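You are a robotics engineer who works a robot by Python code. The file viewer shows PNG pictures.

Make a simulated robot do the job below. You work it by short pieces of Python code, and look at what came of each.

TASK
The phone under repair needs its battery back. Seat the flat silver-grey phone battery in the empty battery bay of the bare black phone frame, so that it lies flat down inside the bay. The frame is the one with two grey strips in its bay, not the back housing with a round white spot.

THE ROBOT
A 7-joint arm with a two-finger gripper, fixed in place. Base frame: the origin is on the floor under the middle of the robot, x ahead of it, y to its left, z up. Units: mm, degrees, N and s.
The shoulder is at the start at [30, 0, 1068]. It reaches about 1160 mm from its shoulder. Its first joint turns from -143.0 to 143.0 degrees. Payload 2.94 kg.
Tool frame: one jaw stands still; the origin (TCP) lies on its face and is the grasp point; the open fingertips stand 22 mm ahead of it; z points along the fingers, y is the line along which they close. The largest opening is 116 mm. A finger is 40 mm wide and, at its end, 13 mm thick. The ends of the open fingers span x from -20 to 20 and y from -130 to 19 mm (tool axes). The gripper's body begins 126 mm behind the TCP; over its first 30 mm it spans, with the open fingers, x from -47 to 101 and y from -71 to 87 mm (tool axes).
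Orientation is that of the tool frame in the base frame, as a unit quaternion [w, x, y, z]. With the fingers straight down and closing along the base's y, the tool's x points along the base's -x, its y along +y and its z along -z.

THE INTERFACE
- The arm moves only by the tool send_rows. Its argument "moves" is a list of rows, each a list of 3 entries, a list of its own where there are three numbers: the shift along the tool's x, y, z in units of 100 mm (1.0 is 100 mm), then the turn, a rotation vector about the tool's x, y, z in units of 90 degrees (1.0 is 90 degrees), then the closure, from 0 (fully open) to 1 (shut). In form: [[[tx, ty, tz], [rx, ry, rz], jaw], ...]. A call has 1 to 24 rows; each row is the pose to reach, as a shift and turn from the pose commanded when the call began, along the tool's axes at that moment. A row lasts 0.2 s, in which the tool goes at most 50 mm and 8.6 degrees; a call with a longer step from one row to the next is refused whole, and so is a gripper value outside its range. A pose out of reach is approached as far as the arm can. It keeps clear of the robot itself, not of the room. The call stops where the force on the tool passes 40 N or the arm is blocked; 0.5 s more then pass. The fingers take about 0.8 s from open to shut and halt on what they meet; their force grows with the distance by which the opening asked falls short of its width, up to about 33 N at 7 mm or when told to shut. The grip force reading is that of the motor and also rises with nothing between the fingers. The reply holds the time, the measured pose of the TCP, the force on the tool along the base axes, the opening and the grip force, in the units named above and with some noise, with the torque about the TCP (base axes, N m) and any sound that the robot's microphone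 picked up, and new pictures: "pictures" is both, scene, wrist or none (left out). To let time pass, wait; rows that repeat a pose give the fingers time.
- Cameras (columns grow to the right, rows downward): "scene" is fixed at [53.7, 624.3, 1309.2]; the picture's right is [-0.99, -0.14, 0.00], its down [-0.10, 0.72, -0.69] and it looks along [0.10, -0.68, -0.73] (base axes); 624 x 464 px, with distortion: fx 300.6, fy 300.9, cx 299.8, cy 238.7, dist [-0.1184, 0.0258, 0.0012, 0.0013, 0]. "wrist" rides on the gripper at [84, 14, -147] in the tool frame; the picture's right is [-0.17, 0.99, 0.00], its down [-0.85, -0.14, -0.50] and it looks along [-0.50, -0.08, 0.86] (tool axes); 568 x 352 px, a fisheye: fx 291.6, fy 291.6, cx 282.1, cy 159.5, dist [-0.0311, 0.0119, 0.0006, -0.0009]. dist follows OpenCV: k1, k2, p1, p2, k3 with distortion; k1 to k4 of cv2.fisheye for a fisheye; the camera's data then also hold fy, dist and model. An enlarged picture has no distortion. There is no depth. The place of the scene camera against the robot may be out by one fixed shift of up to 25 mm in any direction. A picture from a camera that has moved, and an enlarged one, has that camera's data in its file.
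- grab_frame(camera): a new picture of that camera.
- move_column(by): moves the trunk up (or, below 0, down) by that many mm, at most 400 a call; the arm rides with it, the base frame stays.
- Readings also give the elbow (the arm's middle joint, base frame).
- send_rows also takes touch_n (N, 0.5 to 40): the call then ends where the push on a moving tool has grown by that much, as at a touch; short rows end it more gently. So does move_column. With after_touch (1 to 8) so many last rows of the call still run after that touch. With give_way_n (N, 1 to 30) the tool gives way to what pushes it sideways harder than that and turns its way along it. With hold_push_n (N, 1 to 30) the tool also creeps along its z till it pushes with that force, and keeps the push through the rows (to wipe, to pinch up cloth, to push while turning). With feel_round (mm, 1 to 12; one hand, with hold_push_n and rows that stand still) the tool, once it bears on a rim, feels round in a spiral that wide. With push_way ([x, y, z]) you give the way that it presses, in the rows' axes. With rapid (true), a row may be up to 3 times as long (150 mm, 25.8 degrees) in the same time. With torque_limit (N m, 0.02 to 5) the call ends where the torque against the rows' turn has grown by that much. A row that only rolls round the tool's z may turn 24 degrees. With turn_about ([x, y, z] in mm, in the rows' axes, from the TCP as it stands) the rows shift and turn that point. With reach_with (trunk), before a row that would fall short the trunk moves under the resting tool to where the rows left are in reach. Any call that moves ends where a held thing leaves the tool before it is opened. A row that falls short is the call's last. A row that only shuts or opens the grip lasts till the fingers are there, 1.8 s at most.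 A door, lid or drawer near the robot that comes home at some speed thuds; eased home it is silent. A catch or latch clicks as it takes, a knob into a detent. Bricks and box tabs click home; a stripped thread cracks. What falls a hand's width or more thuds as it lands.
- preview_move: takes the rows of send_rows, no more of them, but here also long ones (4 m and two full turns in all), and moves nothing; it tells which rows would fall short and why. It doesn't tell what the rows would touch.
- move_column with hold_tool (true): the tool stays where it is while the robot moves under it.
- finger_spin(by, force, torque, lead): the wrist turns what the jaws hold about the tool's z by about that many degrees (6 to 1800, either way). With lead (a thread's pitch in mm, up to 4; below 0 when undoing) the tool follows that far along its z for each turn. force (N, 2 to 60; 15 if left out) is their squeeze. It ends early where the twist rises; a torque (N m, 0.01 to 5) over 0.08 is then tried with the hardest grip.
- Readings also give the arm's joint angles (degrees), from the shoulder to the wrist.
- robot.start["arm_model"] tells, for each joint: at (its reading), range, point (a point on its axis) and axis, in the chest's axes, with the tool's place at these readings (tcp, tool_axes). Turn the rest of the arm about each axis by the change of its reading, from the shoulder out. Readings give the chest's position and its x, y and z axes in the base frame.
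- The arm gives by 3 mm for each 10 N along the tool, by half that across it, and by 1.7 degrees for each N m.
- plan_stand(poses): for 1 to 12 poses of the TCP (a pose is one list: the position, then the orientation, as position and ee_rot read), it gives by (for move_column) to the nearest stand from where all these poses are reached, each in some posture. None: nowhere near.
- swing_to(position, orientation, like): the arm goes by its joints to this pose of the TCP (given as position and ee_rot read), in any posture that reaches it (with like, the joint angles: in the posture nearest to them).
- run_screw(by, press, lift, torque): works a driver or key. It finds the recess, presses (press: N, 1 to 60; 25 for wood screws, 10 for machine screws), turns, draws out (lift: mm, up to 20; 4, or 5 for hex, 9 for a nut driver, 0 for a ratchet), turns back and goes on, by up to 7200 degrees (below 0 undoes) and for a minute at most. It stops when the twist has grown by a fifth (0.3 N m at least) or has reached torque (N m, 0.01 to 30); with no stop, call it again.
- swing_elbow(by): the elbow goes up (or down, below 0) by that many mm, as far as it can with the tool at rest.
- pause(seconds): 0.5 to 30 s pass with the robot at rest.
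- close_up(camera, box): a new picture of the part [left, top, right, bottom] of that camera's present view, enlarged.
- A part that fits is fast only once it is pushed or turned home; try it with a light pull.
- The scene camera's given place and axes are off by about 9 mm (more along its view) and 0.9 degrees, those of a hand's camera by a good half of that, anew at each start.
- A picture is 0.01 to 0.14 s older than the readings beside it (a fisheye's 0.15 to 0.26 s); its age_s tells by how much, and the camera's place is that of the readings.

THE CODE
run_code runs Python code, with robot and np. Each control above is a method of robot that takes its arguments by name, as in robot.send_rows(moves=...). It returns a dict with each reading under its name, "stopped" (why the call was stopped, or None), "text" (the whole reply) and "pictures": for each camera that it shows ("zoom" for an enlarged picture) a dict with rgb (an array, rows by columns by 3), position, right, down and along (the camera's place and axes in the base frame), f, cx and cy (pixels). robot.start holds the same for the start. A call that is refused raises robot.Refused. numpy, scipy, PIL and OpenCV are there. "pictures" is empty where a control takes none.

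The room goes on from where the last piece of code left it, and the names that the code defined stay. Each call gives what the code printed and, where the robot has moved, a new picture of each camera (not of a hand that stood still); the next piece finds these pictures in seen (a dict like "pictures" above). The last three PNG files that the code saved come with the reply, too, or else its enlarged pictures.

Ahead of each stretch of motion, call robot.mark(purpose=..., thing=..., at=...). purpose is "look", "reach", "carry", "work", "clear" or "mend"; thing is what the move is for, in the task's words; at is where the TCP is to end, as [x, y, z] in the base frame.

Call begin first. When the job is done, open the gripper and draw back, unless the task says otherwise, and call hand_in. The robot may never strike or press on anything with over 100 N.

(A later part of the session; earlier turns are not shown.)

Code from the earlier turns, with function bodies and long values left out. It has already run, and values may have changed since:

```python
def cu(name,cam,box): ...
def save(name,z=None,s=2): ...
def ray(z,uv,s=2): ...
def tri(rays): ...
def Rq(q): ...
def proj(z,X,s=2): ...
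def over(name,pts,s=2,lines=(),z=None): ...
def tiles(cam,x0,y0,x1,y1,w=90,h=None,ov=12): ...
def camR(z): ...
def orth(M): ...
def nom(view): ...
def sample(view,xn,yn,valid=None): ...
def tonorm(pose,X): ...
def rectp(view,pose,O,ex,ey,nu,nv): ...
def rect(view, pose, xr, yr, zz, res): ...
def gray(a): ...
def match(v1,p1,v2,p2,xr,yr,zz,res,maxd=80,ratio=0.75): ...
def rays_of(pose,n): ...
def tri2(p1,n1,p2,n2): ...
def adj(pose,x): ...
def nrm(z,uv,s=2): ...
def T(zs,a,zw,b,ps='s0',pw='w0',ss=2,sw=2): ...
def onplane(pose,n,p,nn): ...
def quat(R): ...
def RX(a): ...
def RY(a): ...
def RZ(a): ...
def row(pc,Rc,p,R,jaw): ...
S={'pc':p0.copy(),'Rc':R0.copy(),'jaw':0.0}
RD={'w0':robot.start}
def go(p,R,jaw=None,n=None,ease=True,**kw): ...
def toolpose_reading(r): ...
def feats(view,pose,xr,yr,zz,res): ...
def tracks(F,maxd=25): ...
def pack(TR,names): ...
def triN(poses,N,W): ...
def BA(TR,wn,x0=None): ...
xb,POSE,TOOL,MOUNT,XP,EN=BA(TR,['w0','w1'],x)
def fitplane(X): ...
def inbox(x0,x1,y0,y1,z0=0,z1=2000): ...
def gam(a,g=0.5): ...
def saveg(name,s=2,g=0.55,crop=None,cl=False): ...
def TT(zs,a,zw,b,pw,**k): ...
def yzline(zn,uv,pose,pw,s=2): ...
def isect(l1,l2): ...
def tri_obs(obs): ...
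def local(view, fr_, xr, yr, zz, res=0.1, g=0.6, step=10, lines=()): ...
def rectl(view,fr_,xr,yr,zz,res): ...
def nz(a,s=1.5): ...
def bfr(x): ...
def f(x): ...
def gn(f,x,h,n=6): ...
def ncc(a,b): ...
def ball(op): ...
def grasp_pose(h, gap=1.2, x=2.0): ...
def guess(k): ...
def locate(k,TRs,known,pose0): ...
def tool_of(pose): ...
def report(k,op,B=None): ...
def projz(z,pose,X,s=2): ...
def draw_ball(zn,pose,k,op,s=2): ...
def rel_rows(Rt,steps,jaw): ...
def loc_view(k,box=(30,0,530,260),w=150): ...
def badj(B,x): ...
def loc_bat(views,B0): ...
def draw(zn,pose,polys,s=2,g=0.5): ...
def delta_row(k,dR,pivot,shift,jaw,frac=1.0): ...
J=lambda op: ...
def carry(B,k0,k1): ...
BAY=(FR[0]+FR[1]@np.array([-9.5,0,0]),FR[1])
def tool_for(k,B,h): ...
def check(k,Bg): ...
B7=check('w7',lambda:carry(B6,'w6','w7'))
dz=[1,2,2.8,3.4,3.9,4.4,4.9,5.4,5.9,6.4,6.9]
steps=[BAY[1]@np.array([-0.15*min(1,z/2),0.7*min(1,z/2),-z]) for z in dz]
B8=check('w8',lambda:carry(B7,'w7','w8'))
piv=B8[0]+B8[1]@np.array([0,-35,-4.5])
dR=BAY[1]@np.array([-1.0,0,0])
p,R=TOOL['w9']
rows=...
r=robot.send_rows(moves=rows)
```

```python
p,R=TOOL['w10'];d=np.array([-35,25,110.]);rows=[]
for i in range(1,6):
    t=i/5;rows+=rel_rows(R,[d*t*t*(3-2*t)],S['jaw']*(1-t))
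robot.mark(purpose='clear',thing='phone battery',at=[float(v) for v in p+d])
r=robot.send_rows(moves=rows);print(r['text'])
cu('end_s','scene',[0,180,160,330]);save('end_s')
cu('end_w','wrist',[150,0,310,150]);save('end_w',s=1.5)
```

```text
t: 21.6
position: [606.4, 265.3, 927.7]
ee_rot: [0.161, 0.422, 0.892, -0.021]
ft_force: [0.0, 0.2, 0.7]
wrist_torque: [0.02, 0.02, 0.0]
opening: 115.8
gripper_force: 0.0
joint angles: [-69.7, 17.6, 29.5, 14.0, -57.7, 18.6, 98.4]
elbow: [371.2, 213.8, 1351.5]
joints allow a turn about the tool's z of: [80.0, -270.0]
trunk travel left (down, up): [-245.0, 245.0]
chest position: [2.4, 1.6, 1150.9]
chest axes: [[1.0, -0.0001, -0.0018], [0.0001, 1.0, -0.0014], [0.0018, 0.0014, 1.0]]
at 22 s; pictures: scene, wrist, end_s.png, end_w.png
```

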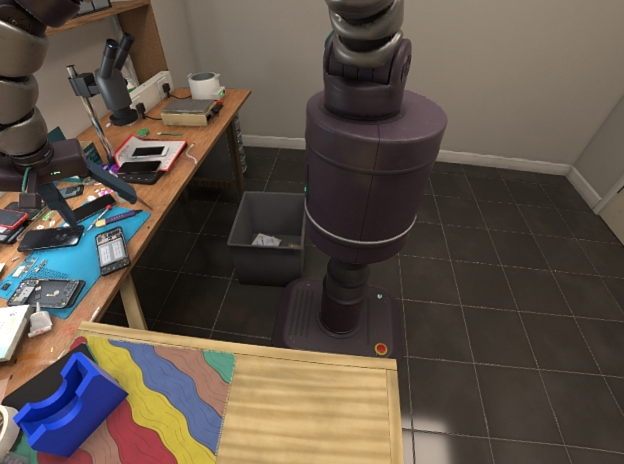

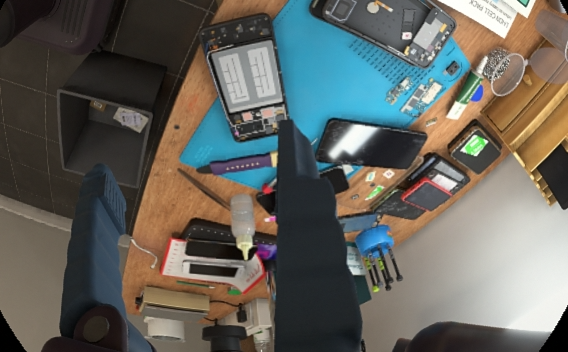

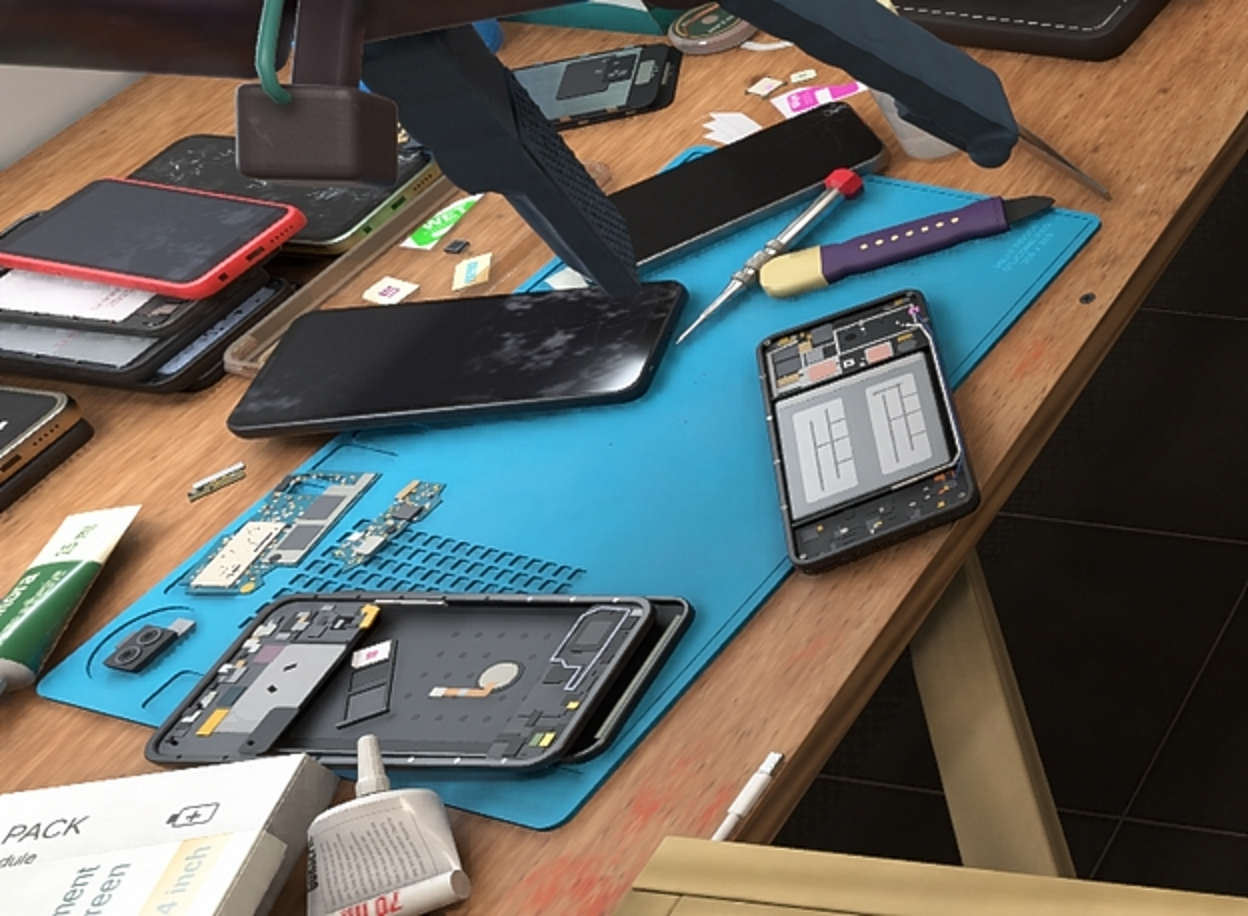

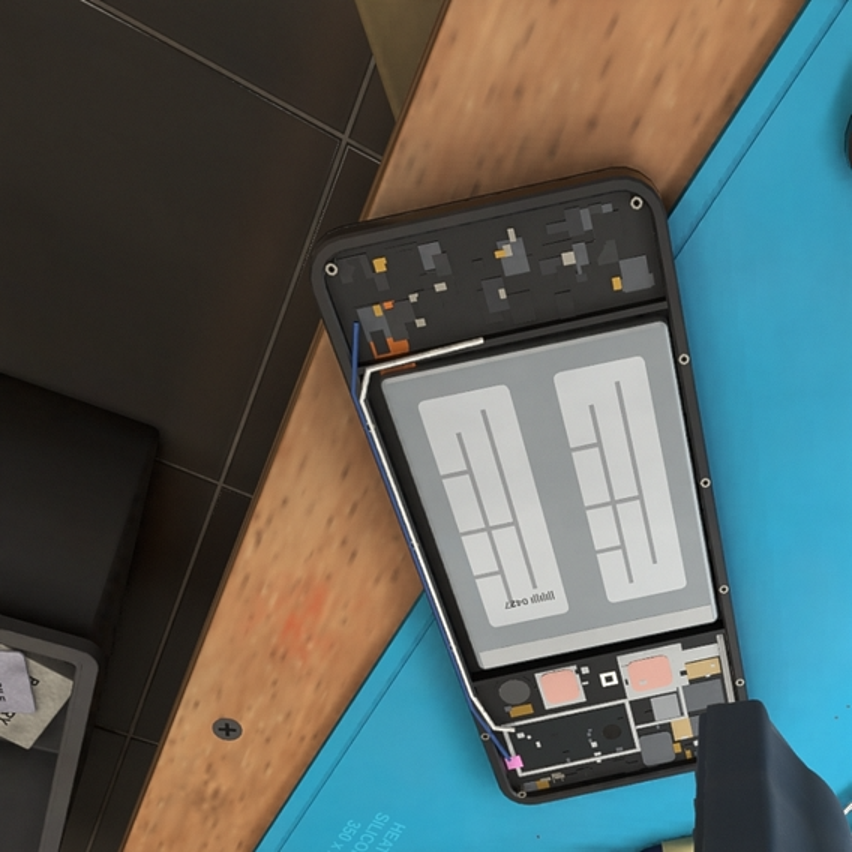

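Request:
hand_in()

```text
Handed in.
```

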